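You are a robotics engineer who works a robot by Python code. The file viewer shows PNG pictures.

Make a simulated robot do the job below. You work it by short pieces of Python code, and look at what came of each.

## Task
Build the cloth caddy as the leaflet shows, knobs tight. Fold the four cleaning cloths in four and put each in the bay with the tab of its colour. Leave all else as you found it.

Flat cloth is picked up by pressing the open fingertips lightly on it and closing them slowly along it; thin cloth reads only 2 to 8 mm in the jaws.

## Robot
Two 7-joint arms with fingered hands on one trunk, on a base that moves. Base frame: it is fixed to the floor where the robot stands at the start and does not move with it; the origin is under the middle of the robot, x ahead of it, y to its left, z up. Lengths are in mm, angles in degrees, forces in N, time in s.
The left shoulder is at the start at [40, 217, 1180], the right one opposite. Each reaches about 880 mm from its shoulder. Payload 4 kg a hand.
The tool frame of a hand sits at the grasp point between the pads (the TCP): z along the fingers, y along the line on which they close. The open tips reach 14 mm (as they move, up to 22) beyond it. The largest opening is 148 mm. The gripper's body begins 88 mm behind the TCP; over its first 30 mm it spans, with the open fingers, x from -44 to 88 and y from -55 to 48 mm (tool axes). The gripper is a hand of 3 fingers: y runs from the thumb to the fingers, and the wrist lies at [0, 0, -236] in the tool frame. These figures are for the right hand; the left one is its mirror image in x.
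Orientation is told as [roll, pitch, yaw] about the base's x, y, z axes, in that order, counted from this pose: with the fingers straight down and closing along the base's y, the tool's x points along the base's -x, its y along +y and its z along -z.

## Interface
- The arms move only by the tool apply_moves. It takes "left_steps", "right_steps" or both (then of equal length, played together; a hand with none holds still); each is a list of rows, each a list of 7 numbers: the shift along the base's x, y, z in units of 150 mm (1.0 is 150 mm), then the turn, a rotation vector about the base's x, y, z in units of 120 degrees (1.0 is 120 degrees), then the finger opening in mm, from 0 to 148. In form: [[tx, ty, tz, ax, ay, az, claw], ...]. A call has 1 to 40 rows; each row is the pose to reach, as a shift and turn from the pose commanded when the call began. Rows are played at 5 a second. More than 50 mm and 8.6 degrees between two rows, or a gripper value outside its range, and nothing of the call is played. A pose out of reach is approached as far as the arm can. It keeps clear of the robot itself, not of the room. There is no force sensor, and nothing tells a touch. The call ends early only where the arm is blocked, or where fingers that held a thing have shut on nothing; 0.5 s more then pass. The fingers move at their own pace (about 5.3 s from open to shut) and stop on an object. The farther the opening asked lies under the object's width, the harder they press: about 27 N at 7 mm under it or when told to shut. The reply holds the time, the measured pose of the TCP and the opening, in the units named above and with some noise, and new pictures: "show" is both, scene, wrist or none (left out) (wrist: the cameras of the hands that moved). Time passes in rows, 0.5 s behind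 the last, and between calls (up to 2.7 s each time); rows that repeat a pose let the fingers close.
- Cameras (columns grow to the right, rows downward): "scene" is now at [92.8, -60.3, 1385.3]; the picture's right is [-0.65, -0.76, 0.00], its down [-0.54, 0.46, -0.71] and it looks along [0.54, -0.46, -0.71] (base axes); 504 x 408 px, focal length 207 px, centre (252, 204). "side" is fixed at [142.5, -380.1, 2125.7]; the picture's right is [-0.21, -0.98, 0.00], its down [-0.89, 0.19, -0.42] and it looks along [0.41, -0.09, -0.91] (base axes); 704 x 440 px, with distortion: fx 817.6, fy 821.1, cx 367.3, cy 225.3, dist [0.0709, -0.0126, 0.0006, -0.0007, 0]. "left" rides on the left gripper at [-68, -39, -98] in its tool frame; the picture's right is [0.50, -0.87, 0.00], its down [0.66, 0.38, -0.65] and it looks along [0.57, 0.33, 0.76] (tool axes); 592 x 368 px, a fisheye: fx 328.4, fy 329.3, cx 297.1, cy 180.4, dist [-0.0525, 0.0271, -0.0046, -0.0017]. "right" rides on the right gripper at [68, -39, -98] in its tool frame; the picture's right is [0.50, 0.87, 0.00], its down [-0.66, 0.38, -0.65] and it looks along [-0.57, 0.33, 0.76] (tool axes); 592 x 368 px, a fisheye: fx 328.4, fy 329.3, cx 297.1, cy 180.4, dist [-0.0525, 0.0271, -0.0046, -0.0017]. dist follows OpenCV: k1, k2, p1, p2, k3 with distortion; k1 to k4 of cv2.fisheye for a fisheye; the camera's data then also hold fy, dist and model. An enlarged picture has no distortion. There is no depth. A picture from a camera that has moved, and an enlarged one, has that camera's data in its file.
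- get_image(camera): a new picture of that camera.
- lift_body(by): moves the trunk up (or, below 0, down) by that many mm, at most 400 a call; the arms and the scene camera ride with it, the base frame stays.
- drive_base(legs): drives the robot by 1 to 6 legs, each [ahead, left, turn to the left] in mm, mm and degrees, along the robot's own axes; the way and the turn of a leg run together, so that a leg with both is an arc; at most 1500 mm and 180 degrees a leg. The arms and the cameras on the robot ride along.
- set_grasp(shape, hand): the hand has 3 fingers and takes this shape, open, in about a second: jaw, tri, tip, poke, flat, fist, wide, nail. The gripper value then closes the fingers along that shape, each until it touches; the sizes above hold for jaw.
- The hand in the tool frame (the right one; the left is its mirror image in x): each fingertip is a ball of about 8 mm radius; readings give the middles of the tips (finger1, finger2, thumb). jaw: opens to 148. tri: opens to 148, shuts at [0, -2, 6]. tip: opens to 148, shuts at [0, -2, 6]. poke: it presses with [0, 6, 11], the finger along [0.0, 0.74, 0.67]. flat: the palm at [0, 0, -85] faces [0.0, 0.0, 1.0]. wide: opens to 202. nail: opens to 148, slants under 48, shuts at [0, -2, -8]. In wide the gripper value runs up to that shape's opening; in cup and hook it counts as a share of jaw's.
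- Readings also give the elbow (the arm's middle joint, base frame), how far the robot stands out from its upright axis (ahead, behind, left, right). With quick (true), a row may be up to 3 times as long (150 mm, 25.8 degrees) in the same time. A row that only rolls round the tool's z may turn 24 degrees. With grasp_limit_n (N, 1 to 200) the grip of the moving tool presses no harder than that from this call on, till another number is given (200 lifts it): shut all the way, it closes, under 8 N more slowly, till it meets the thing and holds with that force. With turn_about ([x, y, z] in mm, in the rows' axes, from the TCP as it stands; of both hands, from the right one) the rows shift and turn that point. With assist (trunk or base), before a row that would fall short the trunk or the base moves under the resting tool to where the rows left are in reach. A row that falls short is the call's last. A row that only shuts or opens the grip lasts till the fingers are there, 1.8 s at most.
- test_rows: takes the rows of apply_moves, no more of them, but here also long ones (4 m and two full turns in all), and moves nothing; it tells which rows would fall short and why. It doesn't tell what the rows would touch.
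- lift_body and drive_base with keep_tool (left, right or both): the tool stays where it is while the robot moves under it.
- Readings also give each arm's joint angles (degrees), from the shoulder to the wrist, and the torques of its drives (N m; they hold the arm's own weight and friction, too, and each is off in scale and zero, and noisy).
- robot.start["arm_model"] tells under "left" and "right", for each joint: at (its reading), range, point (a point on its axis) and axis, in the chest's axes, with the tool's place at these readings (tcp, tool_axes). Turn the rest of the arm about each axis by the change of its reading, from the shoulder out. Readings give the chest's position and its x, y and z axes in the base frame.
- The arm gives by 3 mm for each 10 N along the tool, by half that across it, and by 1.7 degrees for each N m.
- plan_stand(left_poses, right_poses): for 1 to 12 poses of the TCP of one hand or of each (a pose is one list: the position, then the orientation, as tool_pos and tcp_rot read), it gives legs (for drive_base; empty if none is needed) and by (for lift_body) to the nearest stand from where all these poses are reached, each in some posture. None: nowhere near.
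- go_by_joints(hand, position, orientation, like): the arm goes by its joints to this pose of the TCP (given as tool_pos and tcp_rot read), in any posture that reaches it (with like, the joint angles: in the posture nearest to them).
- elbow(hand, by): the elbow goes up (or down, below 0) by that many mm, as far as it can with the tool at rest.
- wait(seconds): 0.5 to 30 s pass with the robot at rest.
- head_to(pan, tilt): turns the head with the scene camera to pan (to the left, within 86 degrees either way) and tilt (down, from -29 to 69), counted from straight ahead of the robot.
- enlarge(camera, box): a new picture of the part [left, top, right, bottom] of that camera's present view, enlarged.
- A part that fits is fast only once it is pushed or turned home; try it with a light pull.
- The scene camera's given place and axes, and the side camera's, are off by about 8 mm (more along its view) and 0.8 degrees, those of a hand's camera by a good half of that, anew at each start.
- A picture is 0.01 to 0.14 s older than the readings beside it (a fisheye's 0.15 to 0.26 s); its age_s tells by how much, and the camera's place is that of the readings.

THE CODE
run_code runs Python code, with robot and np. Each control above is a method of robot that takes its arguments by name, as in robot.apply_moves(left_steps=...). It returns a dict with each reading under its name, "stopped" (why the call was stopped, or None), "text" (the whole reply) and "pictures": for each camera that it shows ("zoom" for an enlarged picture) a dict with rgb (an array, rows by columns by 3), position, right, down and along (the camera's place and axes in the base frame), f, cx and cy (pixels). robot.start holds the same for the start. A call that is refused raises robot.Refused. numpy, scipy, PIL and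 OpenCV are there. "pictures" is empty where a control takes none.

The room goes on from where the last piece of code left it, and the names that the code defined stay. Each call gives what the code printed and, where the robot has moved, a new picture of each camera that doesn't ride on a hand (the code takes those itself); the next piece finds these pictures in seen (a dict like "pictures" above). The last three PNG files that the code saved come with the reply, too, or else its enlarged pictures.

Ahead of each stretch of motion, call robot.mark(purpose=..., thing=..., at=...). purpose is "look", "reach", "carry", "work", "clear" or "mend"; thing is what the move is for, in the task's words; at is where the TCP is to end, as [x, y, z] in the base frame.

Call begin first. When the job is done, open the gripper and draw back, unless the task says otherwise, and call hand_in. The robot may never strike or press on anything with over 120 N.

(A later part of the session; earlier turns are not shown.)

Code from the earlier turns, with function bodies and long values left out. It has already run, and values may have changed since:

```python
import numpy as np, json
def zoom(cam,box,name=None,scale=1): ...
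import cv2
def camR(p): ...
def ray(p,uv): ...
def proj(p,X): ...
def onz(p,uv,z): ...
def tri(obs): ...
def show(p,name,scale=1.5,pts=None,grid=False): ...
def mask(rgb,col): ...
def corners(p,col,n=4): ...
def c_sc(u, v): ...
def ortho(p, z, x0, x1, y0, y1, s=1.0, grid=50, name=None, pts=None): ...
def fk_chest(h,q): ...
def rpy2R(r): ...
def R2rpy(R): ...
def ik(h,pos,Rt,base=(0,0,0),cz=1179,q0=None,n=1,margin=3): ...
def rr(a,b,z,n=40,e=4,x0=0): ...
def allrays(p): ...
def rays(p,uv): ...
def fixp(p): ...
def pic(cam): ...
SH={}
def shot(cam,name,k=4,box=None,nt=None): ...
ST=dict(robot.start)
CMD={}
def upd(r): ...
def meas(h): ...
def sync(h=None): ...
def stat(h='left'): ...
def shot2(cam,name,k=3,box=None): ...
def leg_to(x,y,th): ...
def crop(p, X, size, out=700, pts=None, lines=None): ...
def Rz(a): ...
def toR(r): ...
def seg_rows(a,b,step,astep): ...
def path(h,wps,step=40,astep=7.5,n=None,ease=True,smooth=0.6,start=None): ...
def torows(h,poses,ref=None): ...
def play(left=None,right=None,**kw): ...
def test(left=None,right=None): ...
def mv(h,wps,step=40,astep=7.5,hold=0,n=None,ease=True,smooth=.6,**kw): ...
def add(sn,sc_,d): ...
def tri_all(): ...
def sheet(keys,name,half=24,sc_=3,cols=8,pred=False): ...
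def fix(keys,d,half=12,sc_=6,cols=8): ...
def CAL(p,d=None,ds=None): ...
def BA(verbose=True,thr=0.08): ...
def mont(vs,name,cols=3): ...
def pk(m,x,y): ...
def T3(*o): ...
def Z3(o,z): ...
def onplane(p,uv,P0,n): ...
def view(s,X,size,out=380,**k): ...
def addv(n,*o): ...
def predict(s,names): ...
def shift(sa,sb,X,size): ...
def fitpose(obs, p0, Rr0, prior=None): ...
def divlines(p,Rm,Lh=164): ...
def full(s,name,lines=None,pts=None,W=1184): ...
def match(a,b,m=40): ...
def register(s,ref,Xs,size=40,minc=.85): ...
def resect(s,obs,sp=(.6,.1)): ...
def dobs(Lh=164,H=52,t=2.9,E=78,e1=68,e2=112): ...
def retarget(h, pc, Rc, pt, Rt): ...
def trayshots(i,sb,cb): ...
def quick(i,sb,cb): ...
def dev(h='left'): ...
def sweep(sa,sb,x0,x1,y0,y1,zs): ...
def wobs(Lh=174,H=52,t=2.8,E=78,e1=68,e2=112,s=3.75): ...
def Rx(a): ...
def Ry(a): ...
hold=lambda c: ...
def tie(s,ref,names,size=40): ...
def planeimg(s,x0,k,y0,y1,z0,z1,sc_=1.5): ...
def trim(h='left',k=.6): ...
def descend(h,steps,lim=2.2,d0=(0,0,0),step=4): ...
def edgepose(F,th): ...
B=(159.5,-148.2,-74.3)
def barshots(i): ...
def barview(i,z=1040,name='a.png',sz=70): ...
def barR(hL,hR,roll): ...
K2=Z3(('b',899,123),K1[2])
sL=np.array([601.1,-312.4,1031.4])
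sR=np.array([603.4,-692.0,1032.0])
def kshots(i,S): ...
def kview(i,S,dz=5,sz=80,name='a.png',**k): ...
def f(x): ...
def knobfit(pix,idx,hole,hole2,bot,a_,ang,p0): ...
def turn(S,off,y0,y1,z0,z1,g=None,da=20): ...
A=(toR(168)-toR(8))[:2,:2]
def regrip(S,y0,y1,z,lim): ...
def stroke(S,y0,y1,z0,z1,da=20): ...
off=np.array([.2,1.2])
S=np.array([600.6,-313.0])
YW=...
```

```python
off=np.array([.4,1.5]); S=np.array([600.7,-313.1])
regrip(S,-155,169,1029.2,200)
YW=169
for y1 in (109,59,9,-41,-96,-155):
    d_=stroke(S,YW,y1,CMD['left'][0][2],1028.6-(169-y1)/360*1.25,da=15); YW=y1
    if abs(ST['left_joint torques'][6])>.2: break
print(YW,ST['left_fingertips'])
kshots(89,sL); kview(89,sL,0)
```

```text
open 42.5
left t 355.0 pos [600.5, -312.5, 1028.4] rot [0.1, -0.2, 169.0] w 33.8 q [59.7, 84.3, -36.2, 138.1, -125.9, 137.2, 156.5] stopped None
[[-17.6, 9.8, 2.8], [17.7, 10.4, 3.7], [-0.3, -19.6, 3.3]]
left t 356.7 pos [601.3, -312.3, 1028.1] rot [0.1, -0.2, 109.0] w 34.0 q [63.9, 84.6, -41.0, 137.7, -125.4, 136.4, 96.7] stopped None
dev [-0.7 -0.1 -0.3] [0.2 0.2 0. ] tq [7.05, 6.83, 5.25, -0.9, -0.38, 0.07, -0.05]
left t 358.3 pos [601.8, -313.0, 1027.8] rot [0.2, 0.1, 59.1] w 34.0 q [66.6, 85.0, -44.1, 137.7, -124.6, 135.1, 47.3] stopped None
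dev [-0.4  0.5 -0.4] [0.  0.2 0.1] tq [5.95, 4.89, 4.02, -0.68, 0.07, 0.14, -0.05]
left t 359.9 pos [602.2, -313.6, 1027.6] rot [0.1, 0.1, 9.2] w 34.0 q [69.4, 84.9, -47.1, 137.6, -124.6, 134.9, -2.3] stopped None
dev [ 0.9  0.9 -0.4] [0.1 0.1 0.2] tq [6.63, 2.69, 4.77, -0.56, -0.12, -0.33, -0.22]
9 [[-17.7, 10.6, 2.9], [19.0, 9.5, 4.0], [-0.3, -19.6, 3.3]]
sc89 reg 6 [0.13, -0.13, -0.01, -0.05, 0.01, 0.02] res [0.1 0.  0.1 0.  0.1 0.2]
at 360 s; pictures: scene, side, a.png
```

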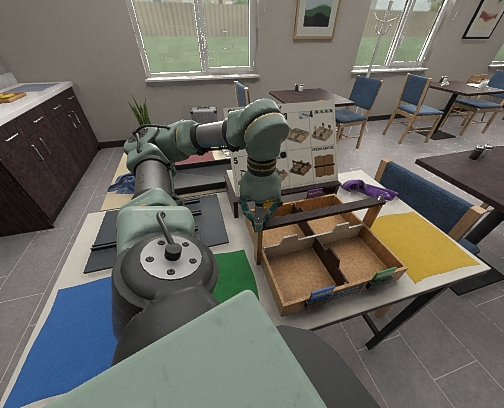

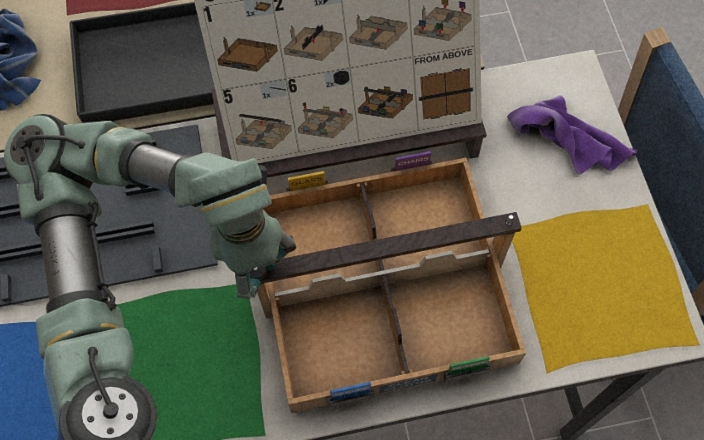

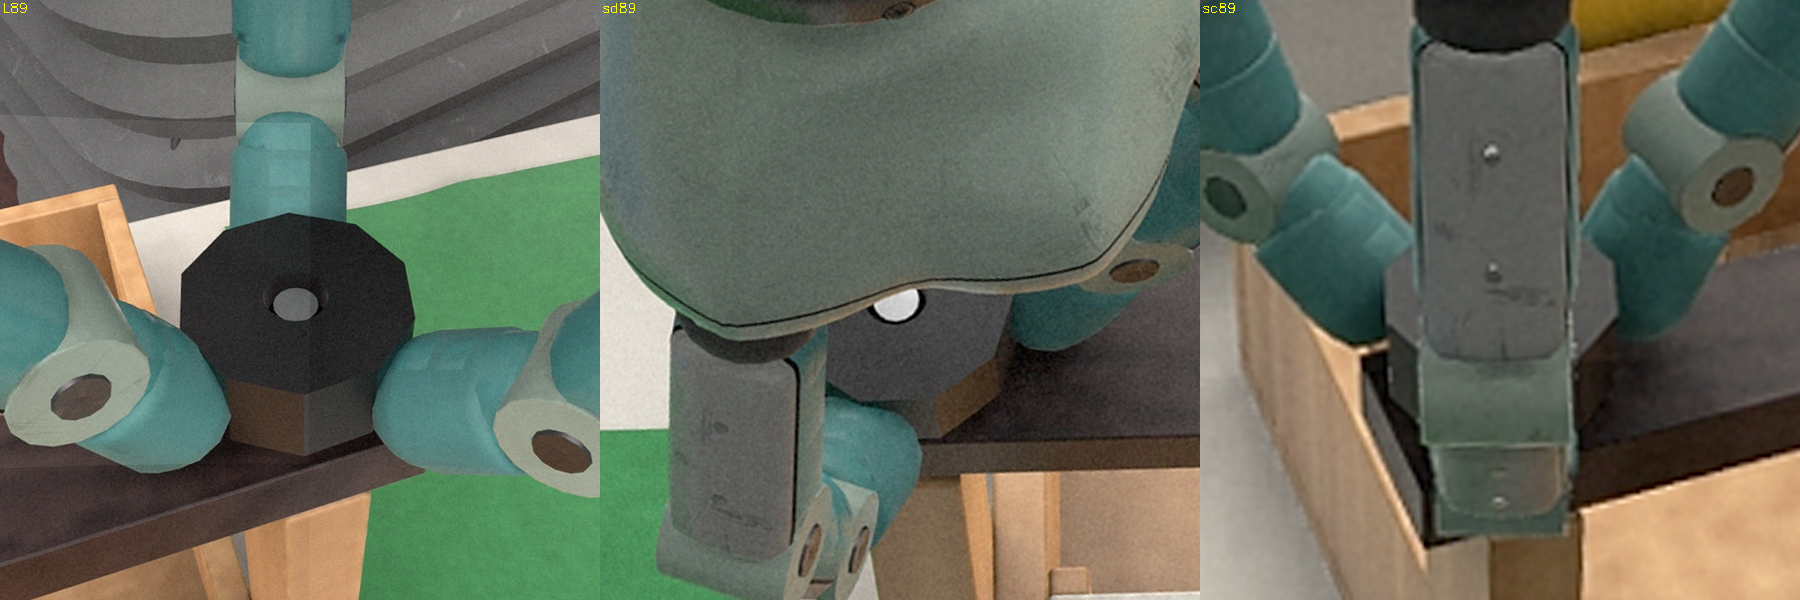

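```python
for y1 in (-11,-31,-51):
    d_=stroke(S,YW,y1,CMD['left'][0][2],CMD['left'][0][2]-.05,da=8); YW=y1; print(ST['left_fingertips'])
    if abs(ST['left_joint torques'][6])>.45: break
print(YW)
kshots(90,sL); kview(90,sL,0)
print([shift('sd76','sd90',np.array(X),60) for X in ([601,-330,1013],)])
```

```text
left t 361.3 pos [602.6, -314.3, 1027.6] rot [0.1, 0.0, -10.6] w 34.0 q [70.6, 84.8, -48.3, 137.5, -124.7, 134.9, -22.1] stopped None
dev [ 1.8  0.3 -0.4] [ 0.1 -0.   0.4] tq [6.33, 2.55, 4.93, -0.53, 0.34, -0.23, -0.24]
[[-16.1, 11.0, 3.7], [19.9, 9.9, 4.0], [-0.3, -19.6, 3.3]]
left t 362.7 pos [602.1, -315.3, 1027.6] rot [0.0, 0.0, -30.3] w 33.5 q [71.6, 84.8, -49.3, 137.7, -124.4, 134.6, -41.4] stopped None
dev [ 1.8 -0.7 -0.3] [0.  0.  0.7] tq [6.18, 4.49, 4.26, -0.03, 0.84, 0.25, -0.46]
[[-16.3, 9.8, 2.2], [19.6, 8.1, 3.5], [-0.3, -19.6, 3.3]]
-31
sc90 reg 6 [0.2, -0.09, -0.02, -0.05, 0.01, 0.02] res [0.1 0.1 0.1 0.  0.2 0.2]
[[0.28, 0.87, 0.5]]
at 363 s; pictures: scene, side, a.png
```

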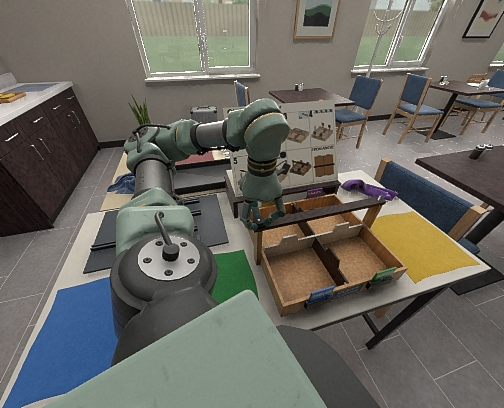

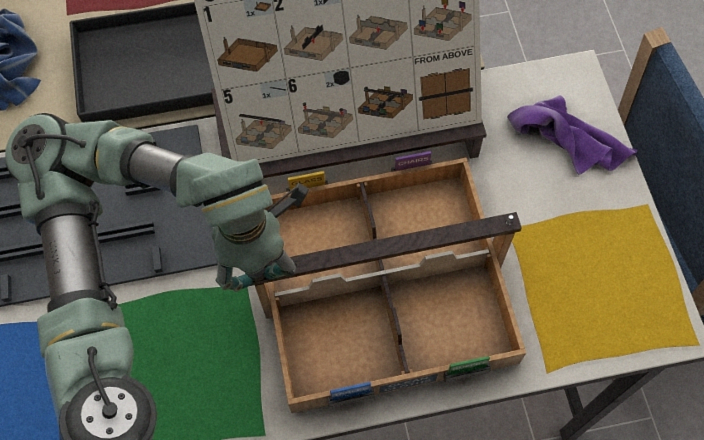

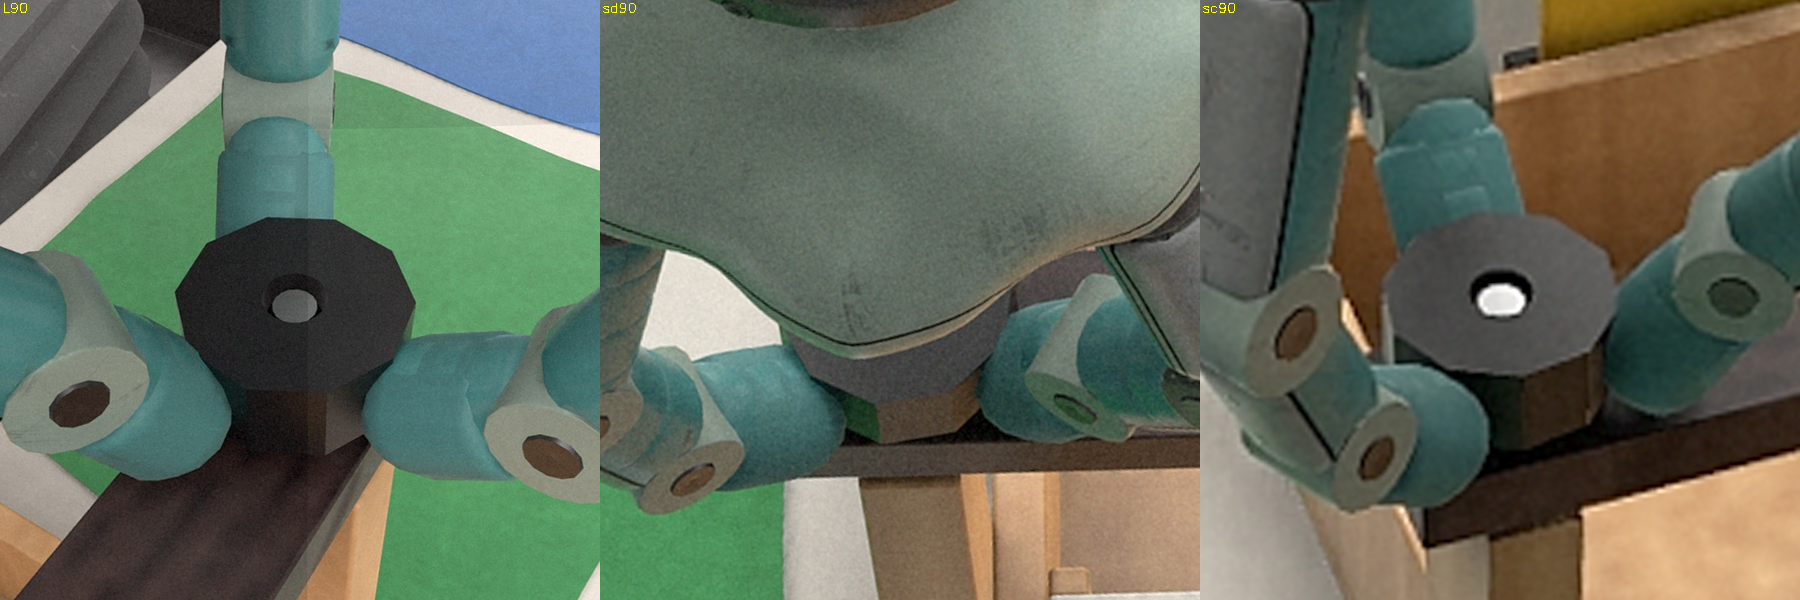

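```python
def knobang(shotname,C,z):
    """angle (mod 36) of the knob's corners, from the silhouette of its top face"""
    s=CAL(SH[shotname]); th=np.radians(np.arange(0,360,2.)); rr=np.arange(13.5,18,.1)
    g=cv2.GaussianBlur(s['rgb'].astype(np.float32),(0,0),1)
    X=np.array([[C[0]+r*np.cos(t),C[1]+r*np.sin(t),z] for t in th for r in rr]); uv=proj(s,X).astype(np.float32)
    im=cv2.remap(g,uv[:,0].reshape(len(th),-1),uv[:,1].reshape(len(th),-1),cv2.INTER_LINEAR)
    gr=np.linalg.norm(np.gradient(np.log(im+8),axis=1),axis=2); gr=np.minimum(gr,np.percentile(gr,90)); best=[]
    for dx in np.arange(-2,2.1,.5):
      for dy in np.arange(-2,2.1,.5):
        for a in range(0,36):
            ph=(np.degrees(th)-a)%36-18; r=15.3/np.cos(np.radians(ph))+dx*np.cos(th)+dy*np.sin(th)
            k=np.clip(((r-13.5)/.1).round().astype(int),0,len(rr)-1); best.append((gr[np.arange(len(th)),k].mean(),a,dx,dy))
    return max(best)[1:]
for n in ('L88','L89','L90'): print(n,knobang(n,sL,1033.2))
for y1 in (-46,):
    d_=stroke(S,YW,y1,CMD['left'][0][2],CMD['left'][0][2]-.03,da=5); YW=y1; print(ST['left_fingertips'])
kshots(91,sL); kview(91,sL,0); print(knobang('L91',sL,1033.2))
shot2('side','sdT',3,[470,190,545,380]); print(shift('sdS','sdT',sR,30))
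```

```text
L88 (30, np.float64(-1.0), np.float64(-0.5))
L89 (22, np.float64(1.0), np.float64(-1.0))
L90 (30, np.float64(0.5), np.float64(-1.5))
left t 363.9 pos [601.0, -316.0, 1027.6] rot [-0.1, -0.3, -44.9] w 33.2 q [72.3, 84.9, -50.0, 138.0, -124.2, 134.0, -55.4] stopped None
dev [ 1.1 -1.6 -0.3] [-0.3 -0.1  1.1] tq [5.91, 3.54, 3.78, 0.51, 1.04, 0.59, -0.7]
[[-16.3, 9.8, 2.2], [19.6, 8.1, 3.5], [-0.5, -18.2, 3.4]]
sc91 reg 6 [0.15, -0.1, -0.02, -0.05, 0.01, 0.02] res [0.1 0.1 0.1 0.  0.2 0.2]
(21, np.float64(0.0), np.float64(-1.5))
[6.0, 5.45, 0.56]
at 364 s; pictures: scene, side, a.png
```

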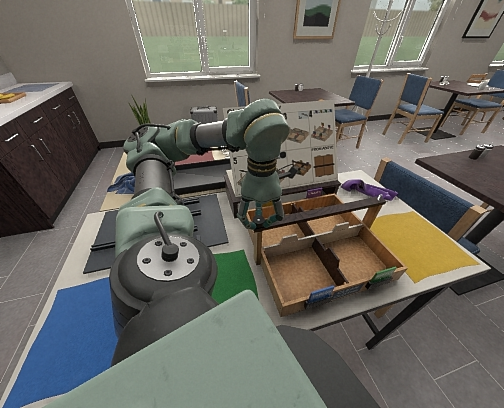

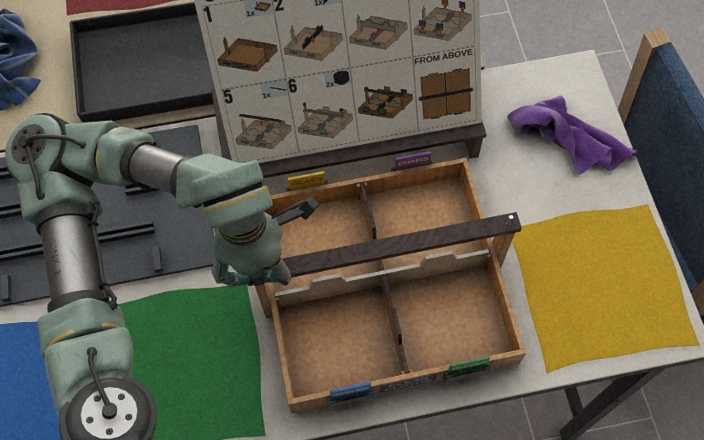

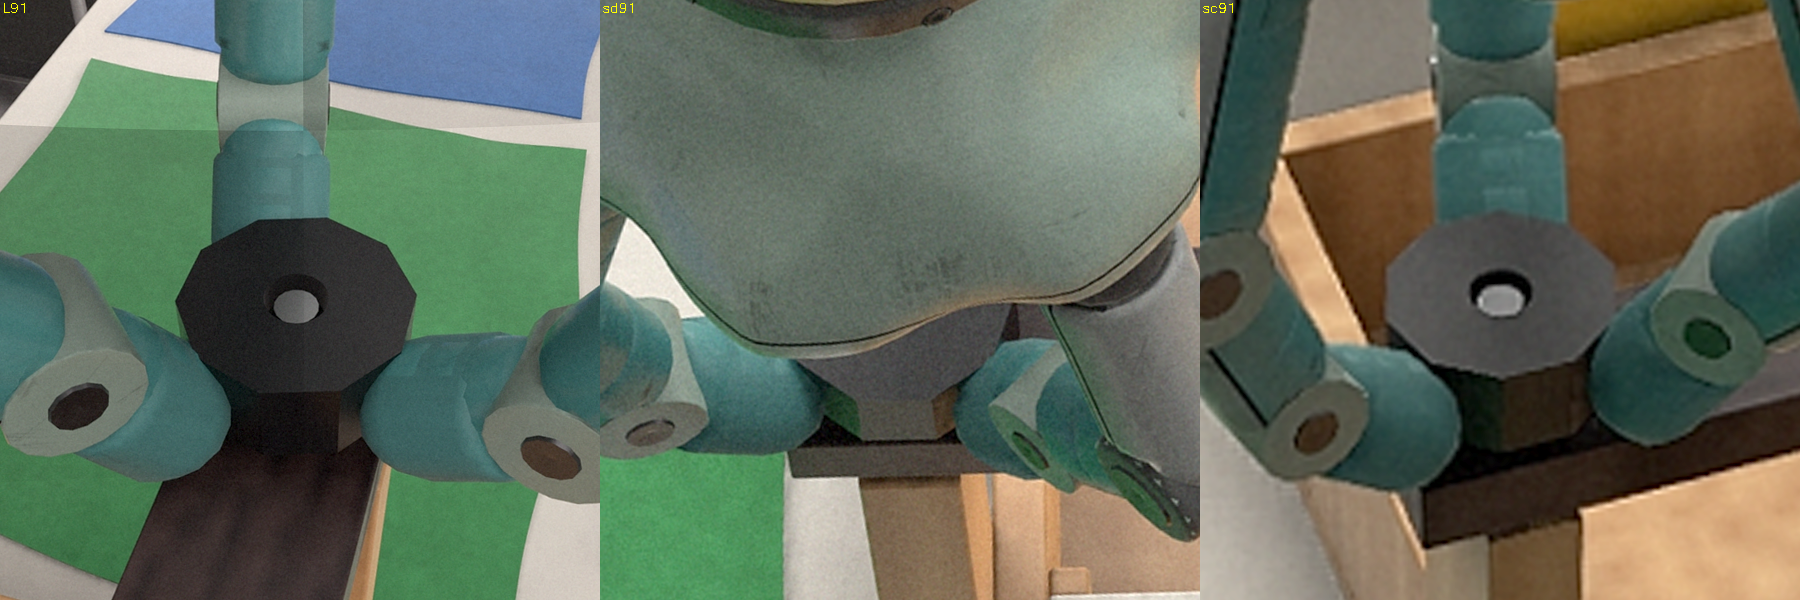

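```python
for y1 in (-59,):
    d_=stroke(S,YW,y1,CMD['left'][0][2],CMD['left'][0][2],da=5); YW=y1; print(ST['left_fingertips'])
kshots(92,sL); kview(92,sL,0); print(knobang('L92',sL,1033.2))
shot2('side','sdT2',3,[470,190,545,380]); print(shift('sd75','sdT2',sR,30))
```

```text
left t 365.4 pos [599.0, -314.0, 1027.8] rot [-0.1, 0.1, -58.3] w 33.5 q [72.8, 85.0, -50.6, 138.0, -123.7, 133.9, -68.7] stopped None
dev [-0.6  0.2 -0.1] [0.  0.1 0.7] tq [5.85, 4.52, 4.71, -0.79, -0.19, -0.23, -0.49]
[[-17.8, 10.4, 3.0], [18.3, 8.1, 3.6], [-0.5, -18.2, 3.4]]
sc92 reg 7 [0.23, -0.26, -0.06, -0.04, 0.01, 0.02] res [0.  0.1 0.  0.2 0.  0.2 0.2]
(11, np.float64(-1.5), np.float64(0.5))
[0.27, 0.04, 0.97]
at 365 s; pictures: scene, side, a.png
```

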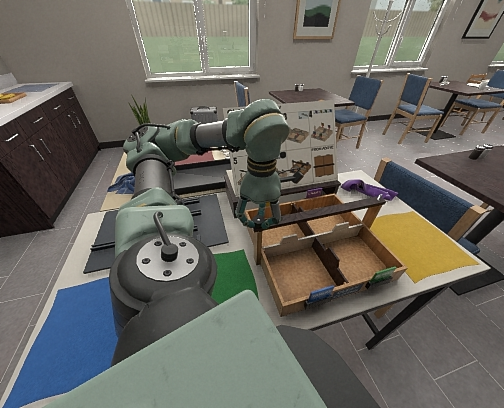

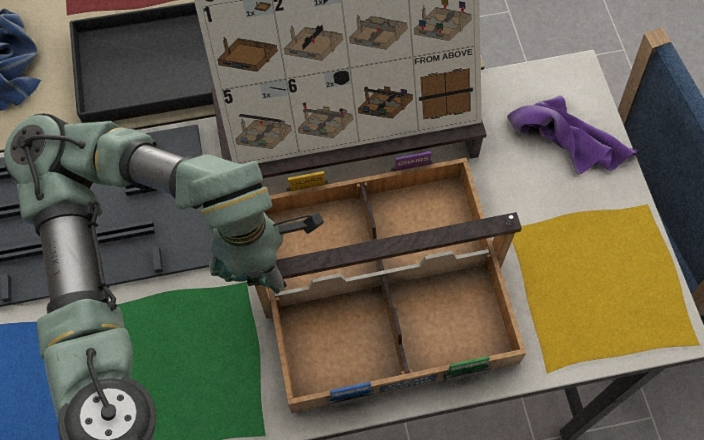

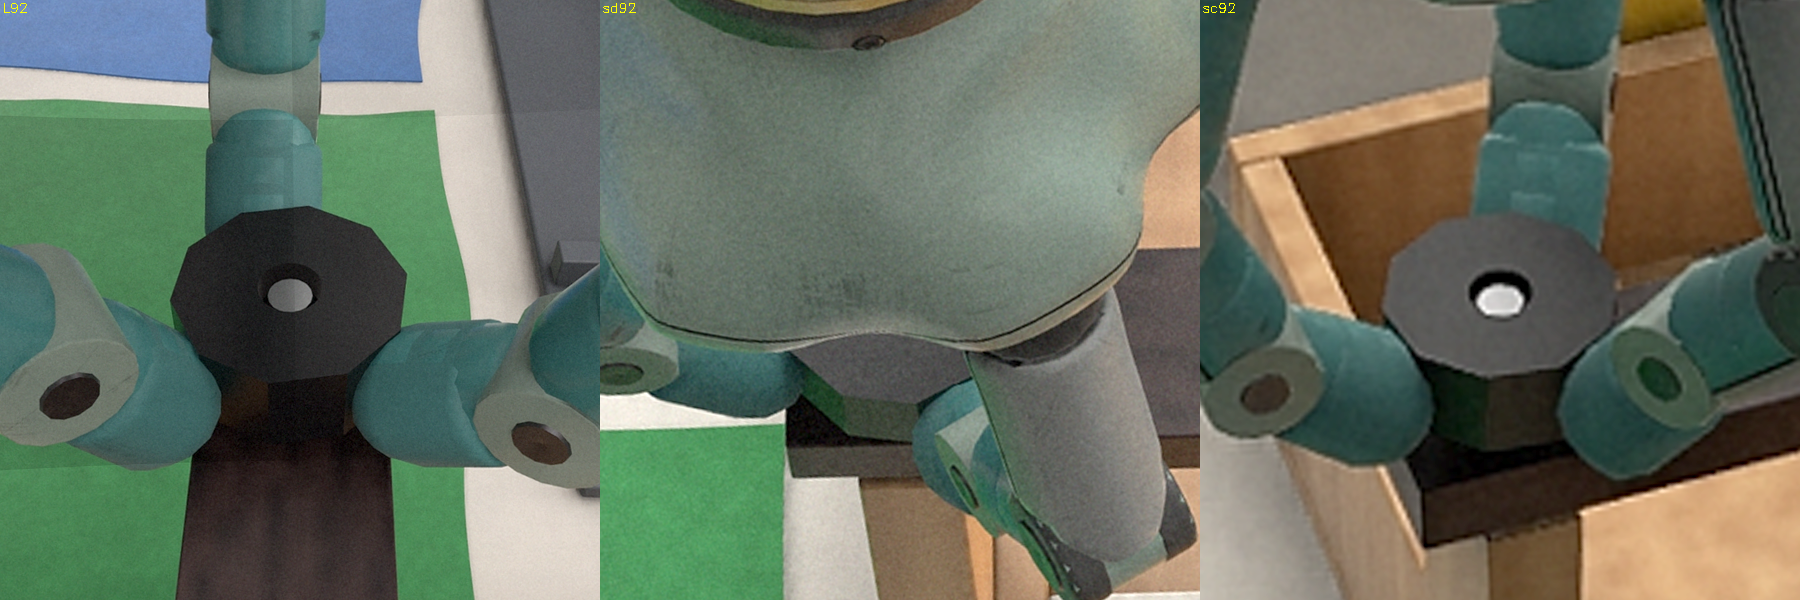

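```python
prev=11; log=[]
for y1 in (-74,-89,-104,-119):
    d_=stroke(S,YW,y1,CMD['left'][0][2],CMD['left'][0][2]-.03,da=6); YW=y1
    shot2('left','tmp',3); a=knobang('tmp',sL,1033.2)[0]; da_=(prev-a+9)%36-9; prev=a; print('knob turned',da_,ST['left_fingertips'])
    if da_<6 or abs(ST['left_joint torques'][6])>.9: break
kshots(93,sL); kview(93,sL,0)
shot2('side','sdT2',3,[470,190,545,380]); print(shift('sd75','sdT2',sR,30))
```

```text
left t 366.9 pos [599.0, -312.5, 1027.9] rot [0.2, 0.2, -73.1] w 33.0 q [73.6, 84.8, -51.4, 138.1, -124.0, 134.4, -83.5] stopped None
dev [-0.4  1.4  0. ] [ 0.2 -0.1  0.9] tq [6.34, 3.3, 4.76, -1.68, -0.61, -0.93, -0.81]
knob turned 5 [[-17.2, 13.4, 4.4], [17.4, 6.7, 3.9], [-0.5, -18.2, 3.4]]
sc93 reg 7 [0.1, -0.11, 0.04, -0.04, 0.01, 0.02] res [0.1 0.1 0.  0.1 0.1 0.2 0.2]
[0.26, 0.03, 0.97]
at 367 s; pictures: scene, side, a.png
```

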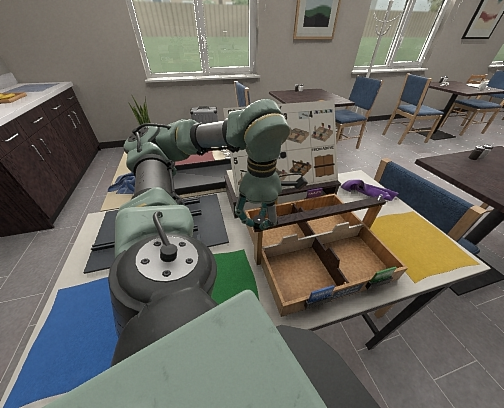

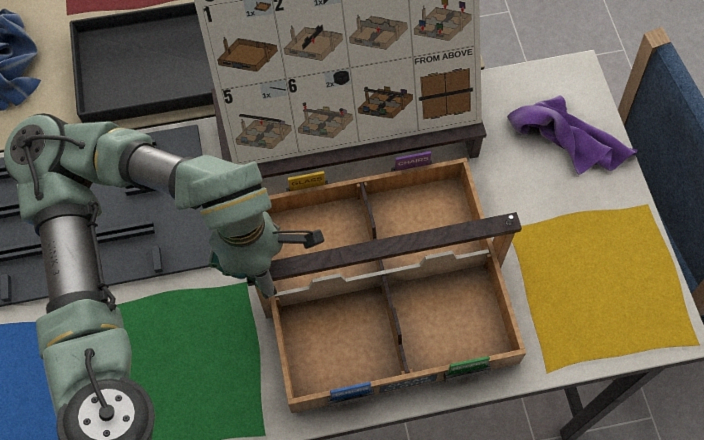

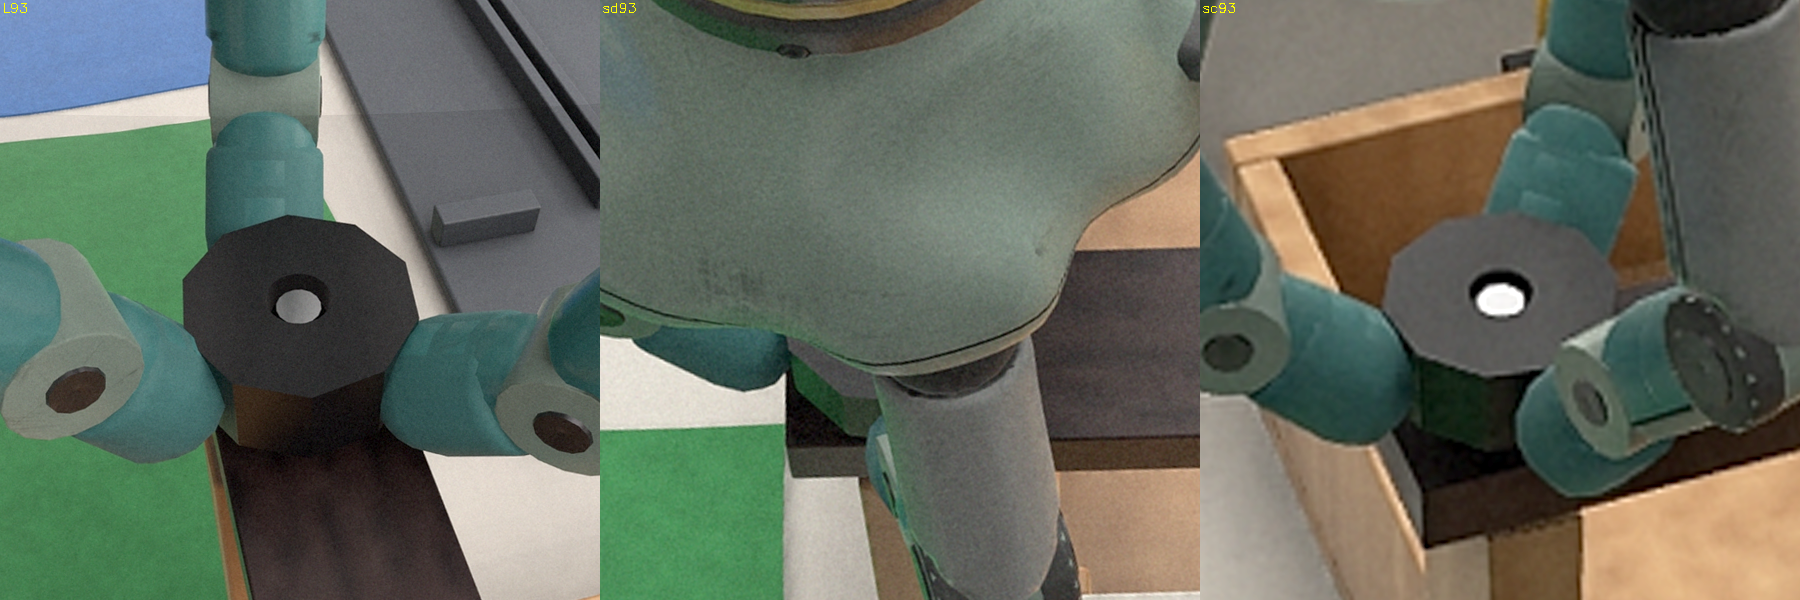

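```python
for y1 in (-92,):
    d_=stroke(S,YW,y1,CMD['left'][0][2],CMD['left'][0][2],da=6); YW=y1
    shot2('left','tmp',3); a=knobang('tmp',sL,1033.2)[0]; da_=(prev-a+9)%36-9; prev=a; print('knob turned',da_,ST['left_fingertips'])
kshots(94,sL); kview(94,sL,0)
shot2('side','sdT2',3,[470,190,545,380]); print(shift('sd75','sdT2',sR,30))
```

```text
left t 368.4 pos [599.1, -312.1, 1027.8] rot [0.1, -0.1, -90.4] w 32.5 q [74.2, 85.2, -52.1, 138.4, -123.6, 133.6, -100.4] stopped None
dev [-0.1  1.3 -0.1] [-0.1 -0.1  1.6] tq [6.29, 2.09, 5.09, -0.67, -0.19, -0.94, -0.85]
knob turned 5 [[-16.1, 15.0, 3.3], [18.6, 2.6, 3.1], [-0.5, -18.2, 3.4]]
sc94 reg 7 [0.06, -0.06, 0.18, -0.05, 0.01, 0.03] res [0.  0.  0.5 0.1 0.1 0.2 0.3]
[0.21, 0.01, 0.98]
at 368 s; pictures: scene, side, a.png
```

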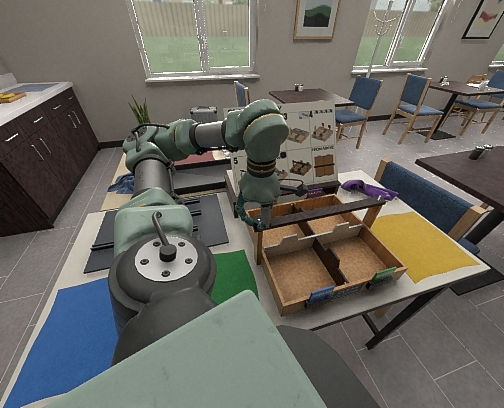

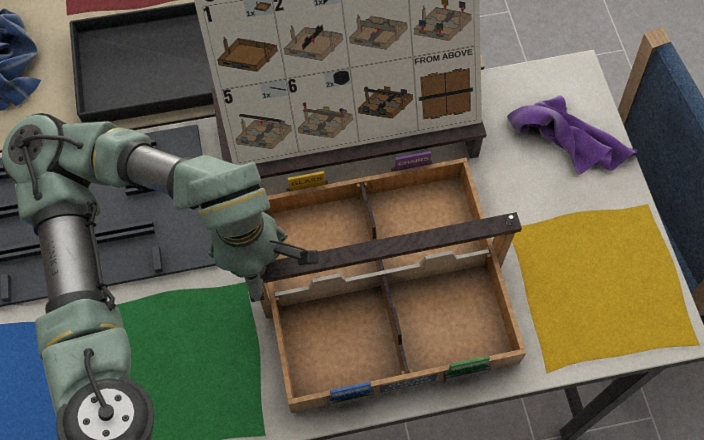

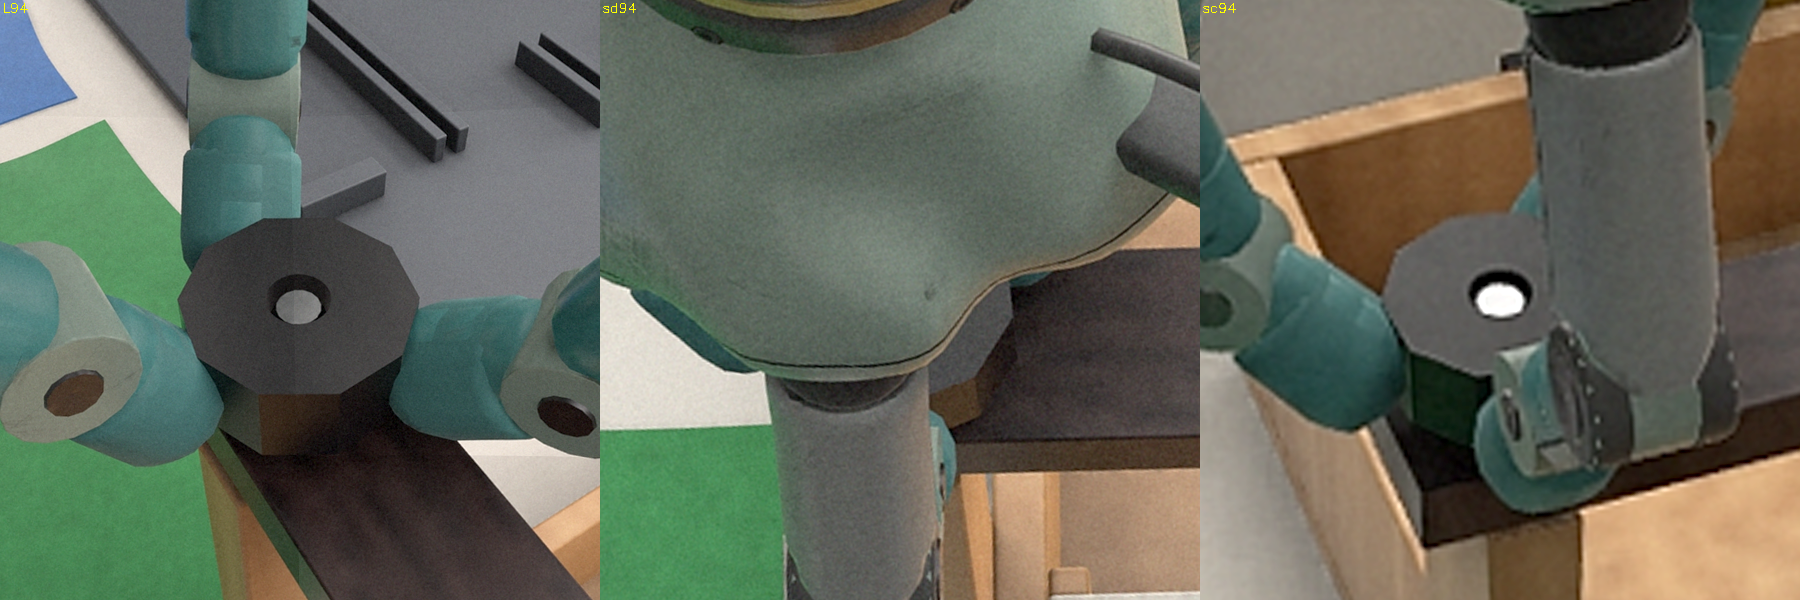

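```python
a2,dx,dy=knobang('L76',K2,877.5); print(a2,dx,dy,K2)
yw=90+a2+18; yw=yw-36*np.round((yw-90)/36); print(yw)
robot.mark(purpose='clear',thing='first knob',at=[605,-305,1075])
P,Rr,_=CMD['left']
play(left=[[P,Rr,48.],[P,Rr,48.]]); stat('left')
robot.mark(purpose='reach',thing='second knob',at=[float(K2[0]),float(K2[1]),876])
wps=[(P+[3,2,38],toR(-88),50,20),((720,-200,1055),toR(-30),50),((850,-50,970),toR(45),50),((K2[0],K2[1],925),toR(yw-4),50),((K2[0],K2[1],906),toR(yw),50,14)]
ps=path('left',wps,42,8.2); print(len(ps))
r=play(left=ps); stat('left'); dev('left')
shot2('left','L95',3); shot2('side','sd95',5,[0,130,140,240])
mont([view('L95',K2,70,600,up=[0,0,1]),view('sd95',K2,90,600,up=[1,0,0])],'c.png',2)
shot2('side','sdK1',5,[225,240,300,300]); mont([view('sdK1',sL,70,500,up=[1,0,0])],'a.png',1); print(knobang('sdK1',sL,1033.2),prev)
```

```text
25 0.0 0.0 [896.29  -2.06 877.54]
97.0
left t 370.0 pos [598.6, -312.9, 1027.8] rot [0.1, -0.1, -91.8] w 48.5 q [74.3, 85.1, -52.1, 138.4, -123.6, 133.7, -101.8] stopped None
28
left t 376.3 pos [896.6, -1.5, 906.0] rot [-0.1, 0.0, 97.1] w 50.0 q [107.7, 123.7, -97.1, 80.8, -140.7, 118.0, -1.0] stopped None
dev [0.3 0.6 0. ] [ 0.  -0.1  0.1] tq [-4.95, -6.42, 5.31, 1.1, 0.04, 0.03, 0.07]
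(7, np.float64(0.0), np.float64(0.5)) 1
at 376 s; pictures: scene, side, c.png, a.png
```

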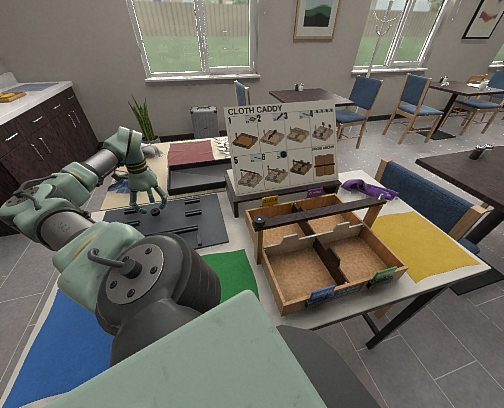

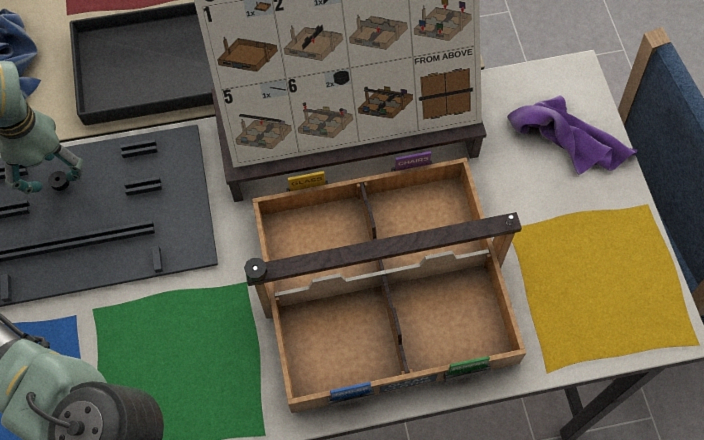

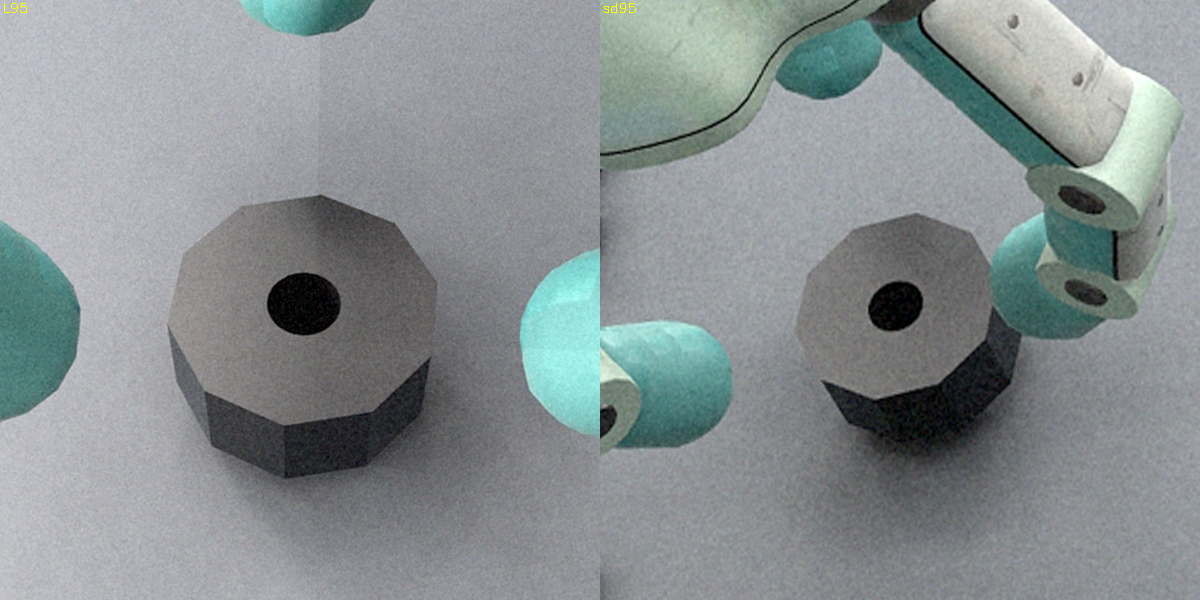

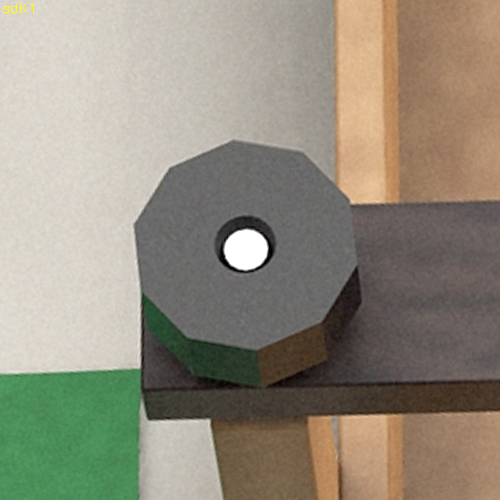

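```python
K2,e=T3(('c',304,304),('c',896,306)); print(K2,e)
cs=np.array([Z3(('c',)+c,K2[2]) for c in [(167,325),(205,391),(284,425),(372,412),(431,358),(437,286),(396,224),(321,195),(241,207),(182,255)]])
d=cs[:,:2]-cs[:,:2].mean(0); ang=np.degrees(np.arctan2(d[:,1],d[:,0])); a_=(np.degrees(np.angle(np.exp(1j*np.radians(ang*10)).mean()))/10); print(cs.mean(0),np.hypot(*d.T).round(1),a_)
G=np.array([cs.mean(0)[0],cs.mean(0)[1],875.8])
r=mv('left',[(G+[0,0,14],toR(yw),46),(G,toR(yw),44)],step=12,grasp_limit_n=18); dev('left')
Rr=CMD['left'][1]
r=play(left=[[G,Rr,33.],[G,Rr,14.],[G,Rr,14.]],grasp_limit_n=18); stat('left'); dev('left'); print(ST['left_fingertips'])
robot.mark(purpose='carry',thing='second knob',at=[603,-692,1050])
r=mv('left',[(G+[0,0,22],None,None)],step=10); dev('left'); print(ST['left_fingertips'])
shot2('left','L96',3); shot2('side','sd96',5,[0,130,140,240])
mont([view('L96',K2+[0,0,22],70,600,up=[0,0,1]),view('sd96',K2+[0,0,22],90,600,up=[1,0,0])],'c.png',2)
```

```text
[895.77  -1.46 876.97] [0.2, 0.2]
[895.96  -1.59 876.97] [16.1 16.  15.9 16.  16.2 16.  16.2 16.2 16.2 16.2] -11.891949126944763
left t 377.9 pos [896.0, -0.6, 875.8] rot [0.0, 0.0, 97.0] w 43.8 q [111.3, 124.4, -102.6, 80.0, -140.0, 113.7, 0.6] stopped None
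dev [0. 1. 0.] [ 0.  0. -0.] tq [-4.56, -6.59, 5.55, 1.72, -0.09, -0.11, 0.05]
left t 379.5 pos [896.2, -0.9, 875.5] rot [0.0, 0.0, 97.0] w 30.8 q [111.4, 124.4, -102.6, 79.9, -140.0, 113.6, 0.6] stopped None
dev [ 0.2  0.7 -0.3] [ 0.  0. -0.] tq [-4.26, -6.02, 5.88, 1.09, -0.13, -0.03, 0.02]
[[-17.5, 9.9, 4.6], [16.8, 9.4, 5.2], [0.1, -19.6, 5.1]]
left t 381.0 pos [895.9, -0.5, 897.7] rot [0.0, 0.0, 97.0] w 30.5 q [109.3, 124.0, -98.8, 80.7, -141.1, 117.3, -1.0] stopped None
dev [-0.1  1.1 -0.1] [0. 0. 0.] tq [-4.99, -6.65, 6.0, 1.04, -0.04, 0.06, 0.02]
[[-18.4, 9.1, 4.4], [18.4, 9.8, 4.4], [0.1, -19.6, 5.1]]
at 381 s; pictures: scene, side, c.png
```

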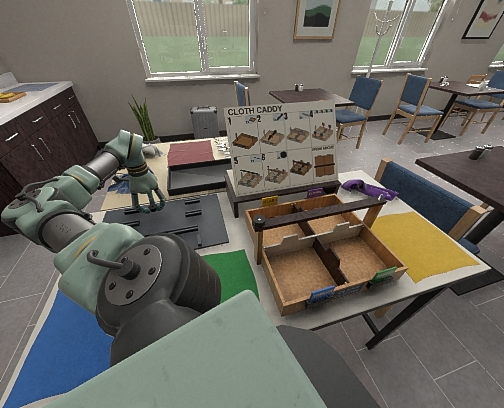

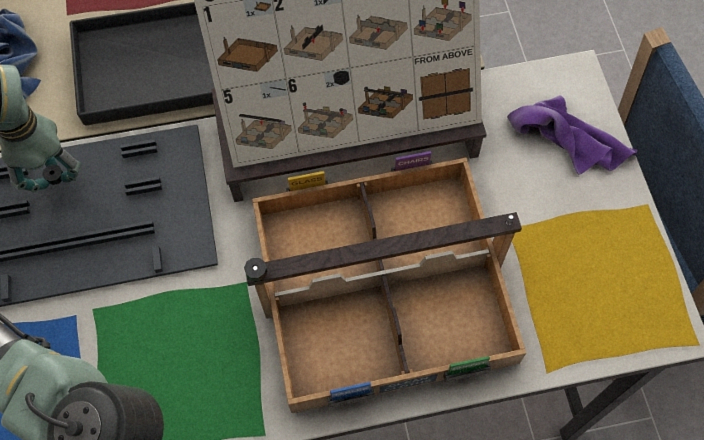

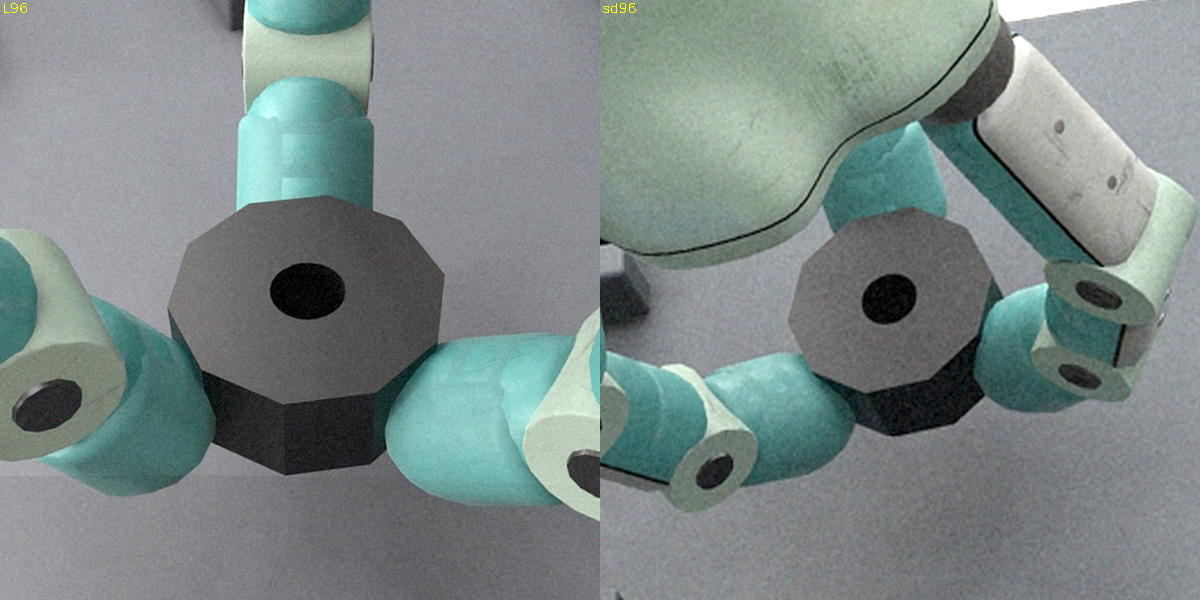

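```python
pix=[(167,310),(202,372),(286,404),(380,392),(438,344),(444,275),(403,221),(326,195),(244,205),(187,245)]
kin,axin=knobfit(pix,(0,1,2,3,4,5,6,7,8,9),(307,291),(889,298),[(2,(286,475)),(3,(372,463)),(1,(214,444))],a_,ang,K2+[0,0,22])
kb=kin-19.5*axin
YW=192; Rg=toR(YW); pg=sR+[0,0,4]-Rg@kb; print(pg)
wps=[((845,-125,935),toR(112),None),((740,-260,990),toR(132),None),((690,-450,1020),toR(158),None),((662,-640,1062),toR(183),None),(pg+[8,3,12],Rg,None),(pg,Rg,None,10)]
ps=path('left',wps,17,5); print(len(ps))
q=ST['left_joint angles']
for p_,R_,g in ps[::6]+ps[-1:]:
    e,q,el=ik('left',p_,R_,B,1179,q,1,2); print(p_.round(0),round(e,1),q.round(0),el.round(0))
```

```text
fit res [0.1 0.1 0.2 0.2 0.4 0.  0.4 0.1 0.4 0.2 0.1 0.1 0.1 0.  0.4] sd [0.15, 0.24, 0.33, 1.01, 1.08, 0.7]
[895.13  -0.47 901.13] [ 0.41 -0.21 -0.45] in hand top [-0.12  0.76 -3.43] axis [ 0.01  0.   -1.  ] bottom [-0.25  0.67 16.07]
[ 603.5  -691.29 1052.07]
50
[893.  -8. 900.] 0.0 [ 110.  123.  -99.   81. -141.  118.    1.] [ 644.  116. 1115.]
[858. -94. 926.] 0.0 [ 113.  120. -100.   96. -146.  127.   23.] [ 660.   97. 1112.]
[ 807. -174.  955.] 0.0 [ 119.  114. -103.  108. -148.  136.   47.] [ 684.   65. 1114.]
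[ 748. -249.  986.] 0.0 [ 128.  105. -110.  118. -145.  140.   75.] [ 714.   13. 1131.]
[ 718. -342. 1003.] 0.0 [ 122.   88. -112.  114. -128.  123.  111.] [ 740.  -68. 1191.]
[ 693. -438. 1018.] 0.0 [ 113.   72. -106.  104. -120.  116.  134.] [ 740. -164. 1228.]
[ 677. -535. 1039.] 0.0 [ 109.   56. -103.   86. -118.  116.  144.] [ 714. -259. 1249.]
[ 663. -632. 1060.] 0.0 [ 107.   39. -102.   60. -117.  117.  147.] [ 655. -354. 1263.]
[ 606. -690. 1055.] 0.0 [ 104.   26. -101.   46. -117.  118.  156.] [ 595. -413. 1257.]
[ 604. -691. 1052.] 0.0 [ 104.   26. -100.   46. -117.  117.  157.] [ 595. -414. 1255.]
at 381 s; pictures: none, as the robot has not moved
```

```python
r=play(left=ps); stat('left'); dev('left'); print(ST['left_fingertips'],ST["left joints allow a turn about the tool's z of"],ST['chest position'])
kshots(97,sR); kview(97,sR,10)
```

```text
left t 392.7 pos [603.7, -690.7, 1051.9] rot [-0.1, 0.1, -168.0] w 32.0 q [104.1, 27.0, -99.3, 48.9, -118.7, 118.2, 158.1] stopped None
dev [ 0.2  0.6 -0.2] [ 0.1 -0.1  0. ] tq [20.05, -0.69, 4.32, -0.42, -0.07, 0.01, 0.1]
[[-16.6, 9.7, 4.2], [16.8, 10.4, 4.6], [0.0, -19.5, 4.5]] [330.0, -20.0] [161.0, -152.0, 1176.9]
sc97 reg 5 [0.08, -0.16, -0.07, -0.04, 0.0, 0.03] res [0.1 0.1 0.1 0.2 0.3]
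at 393 s; pictures: scene, side, a.png
```

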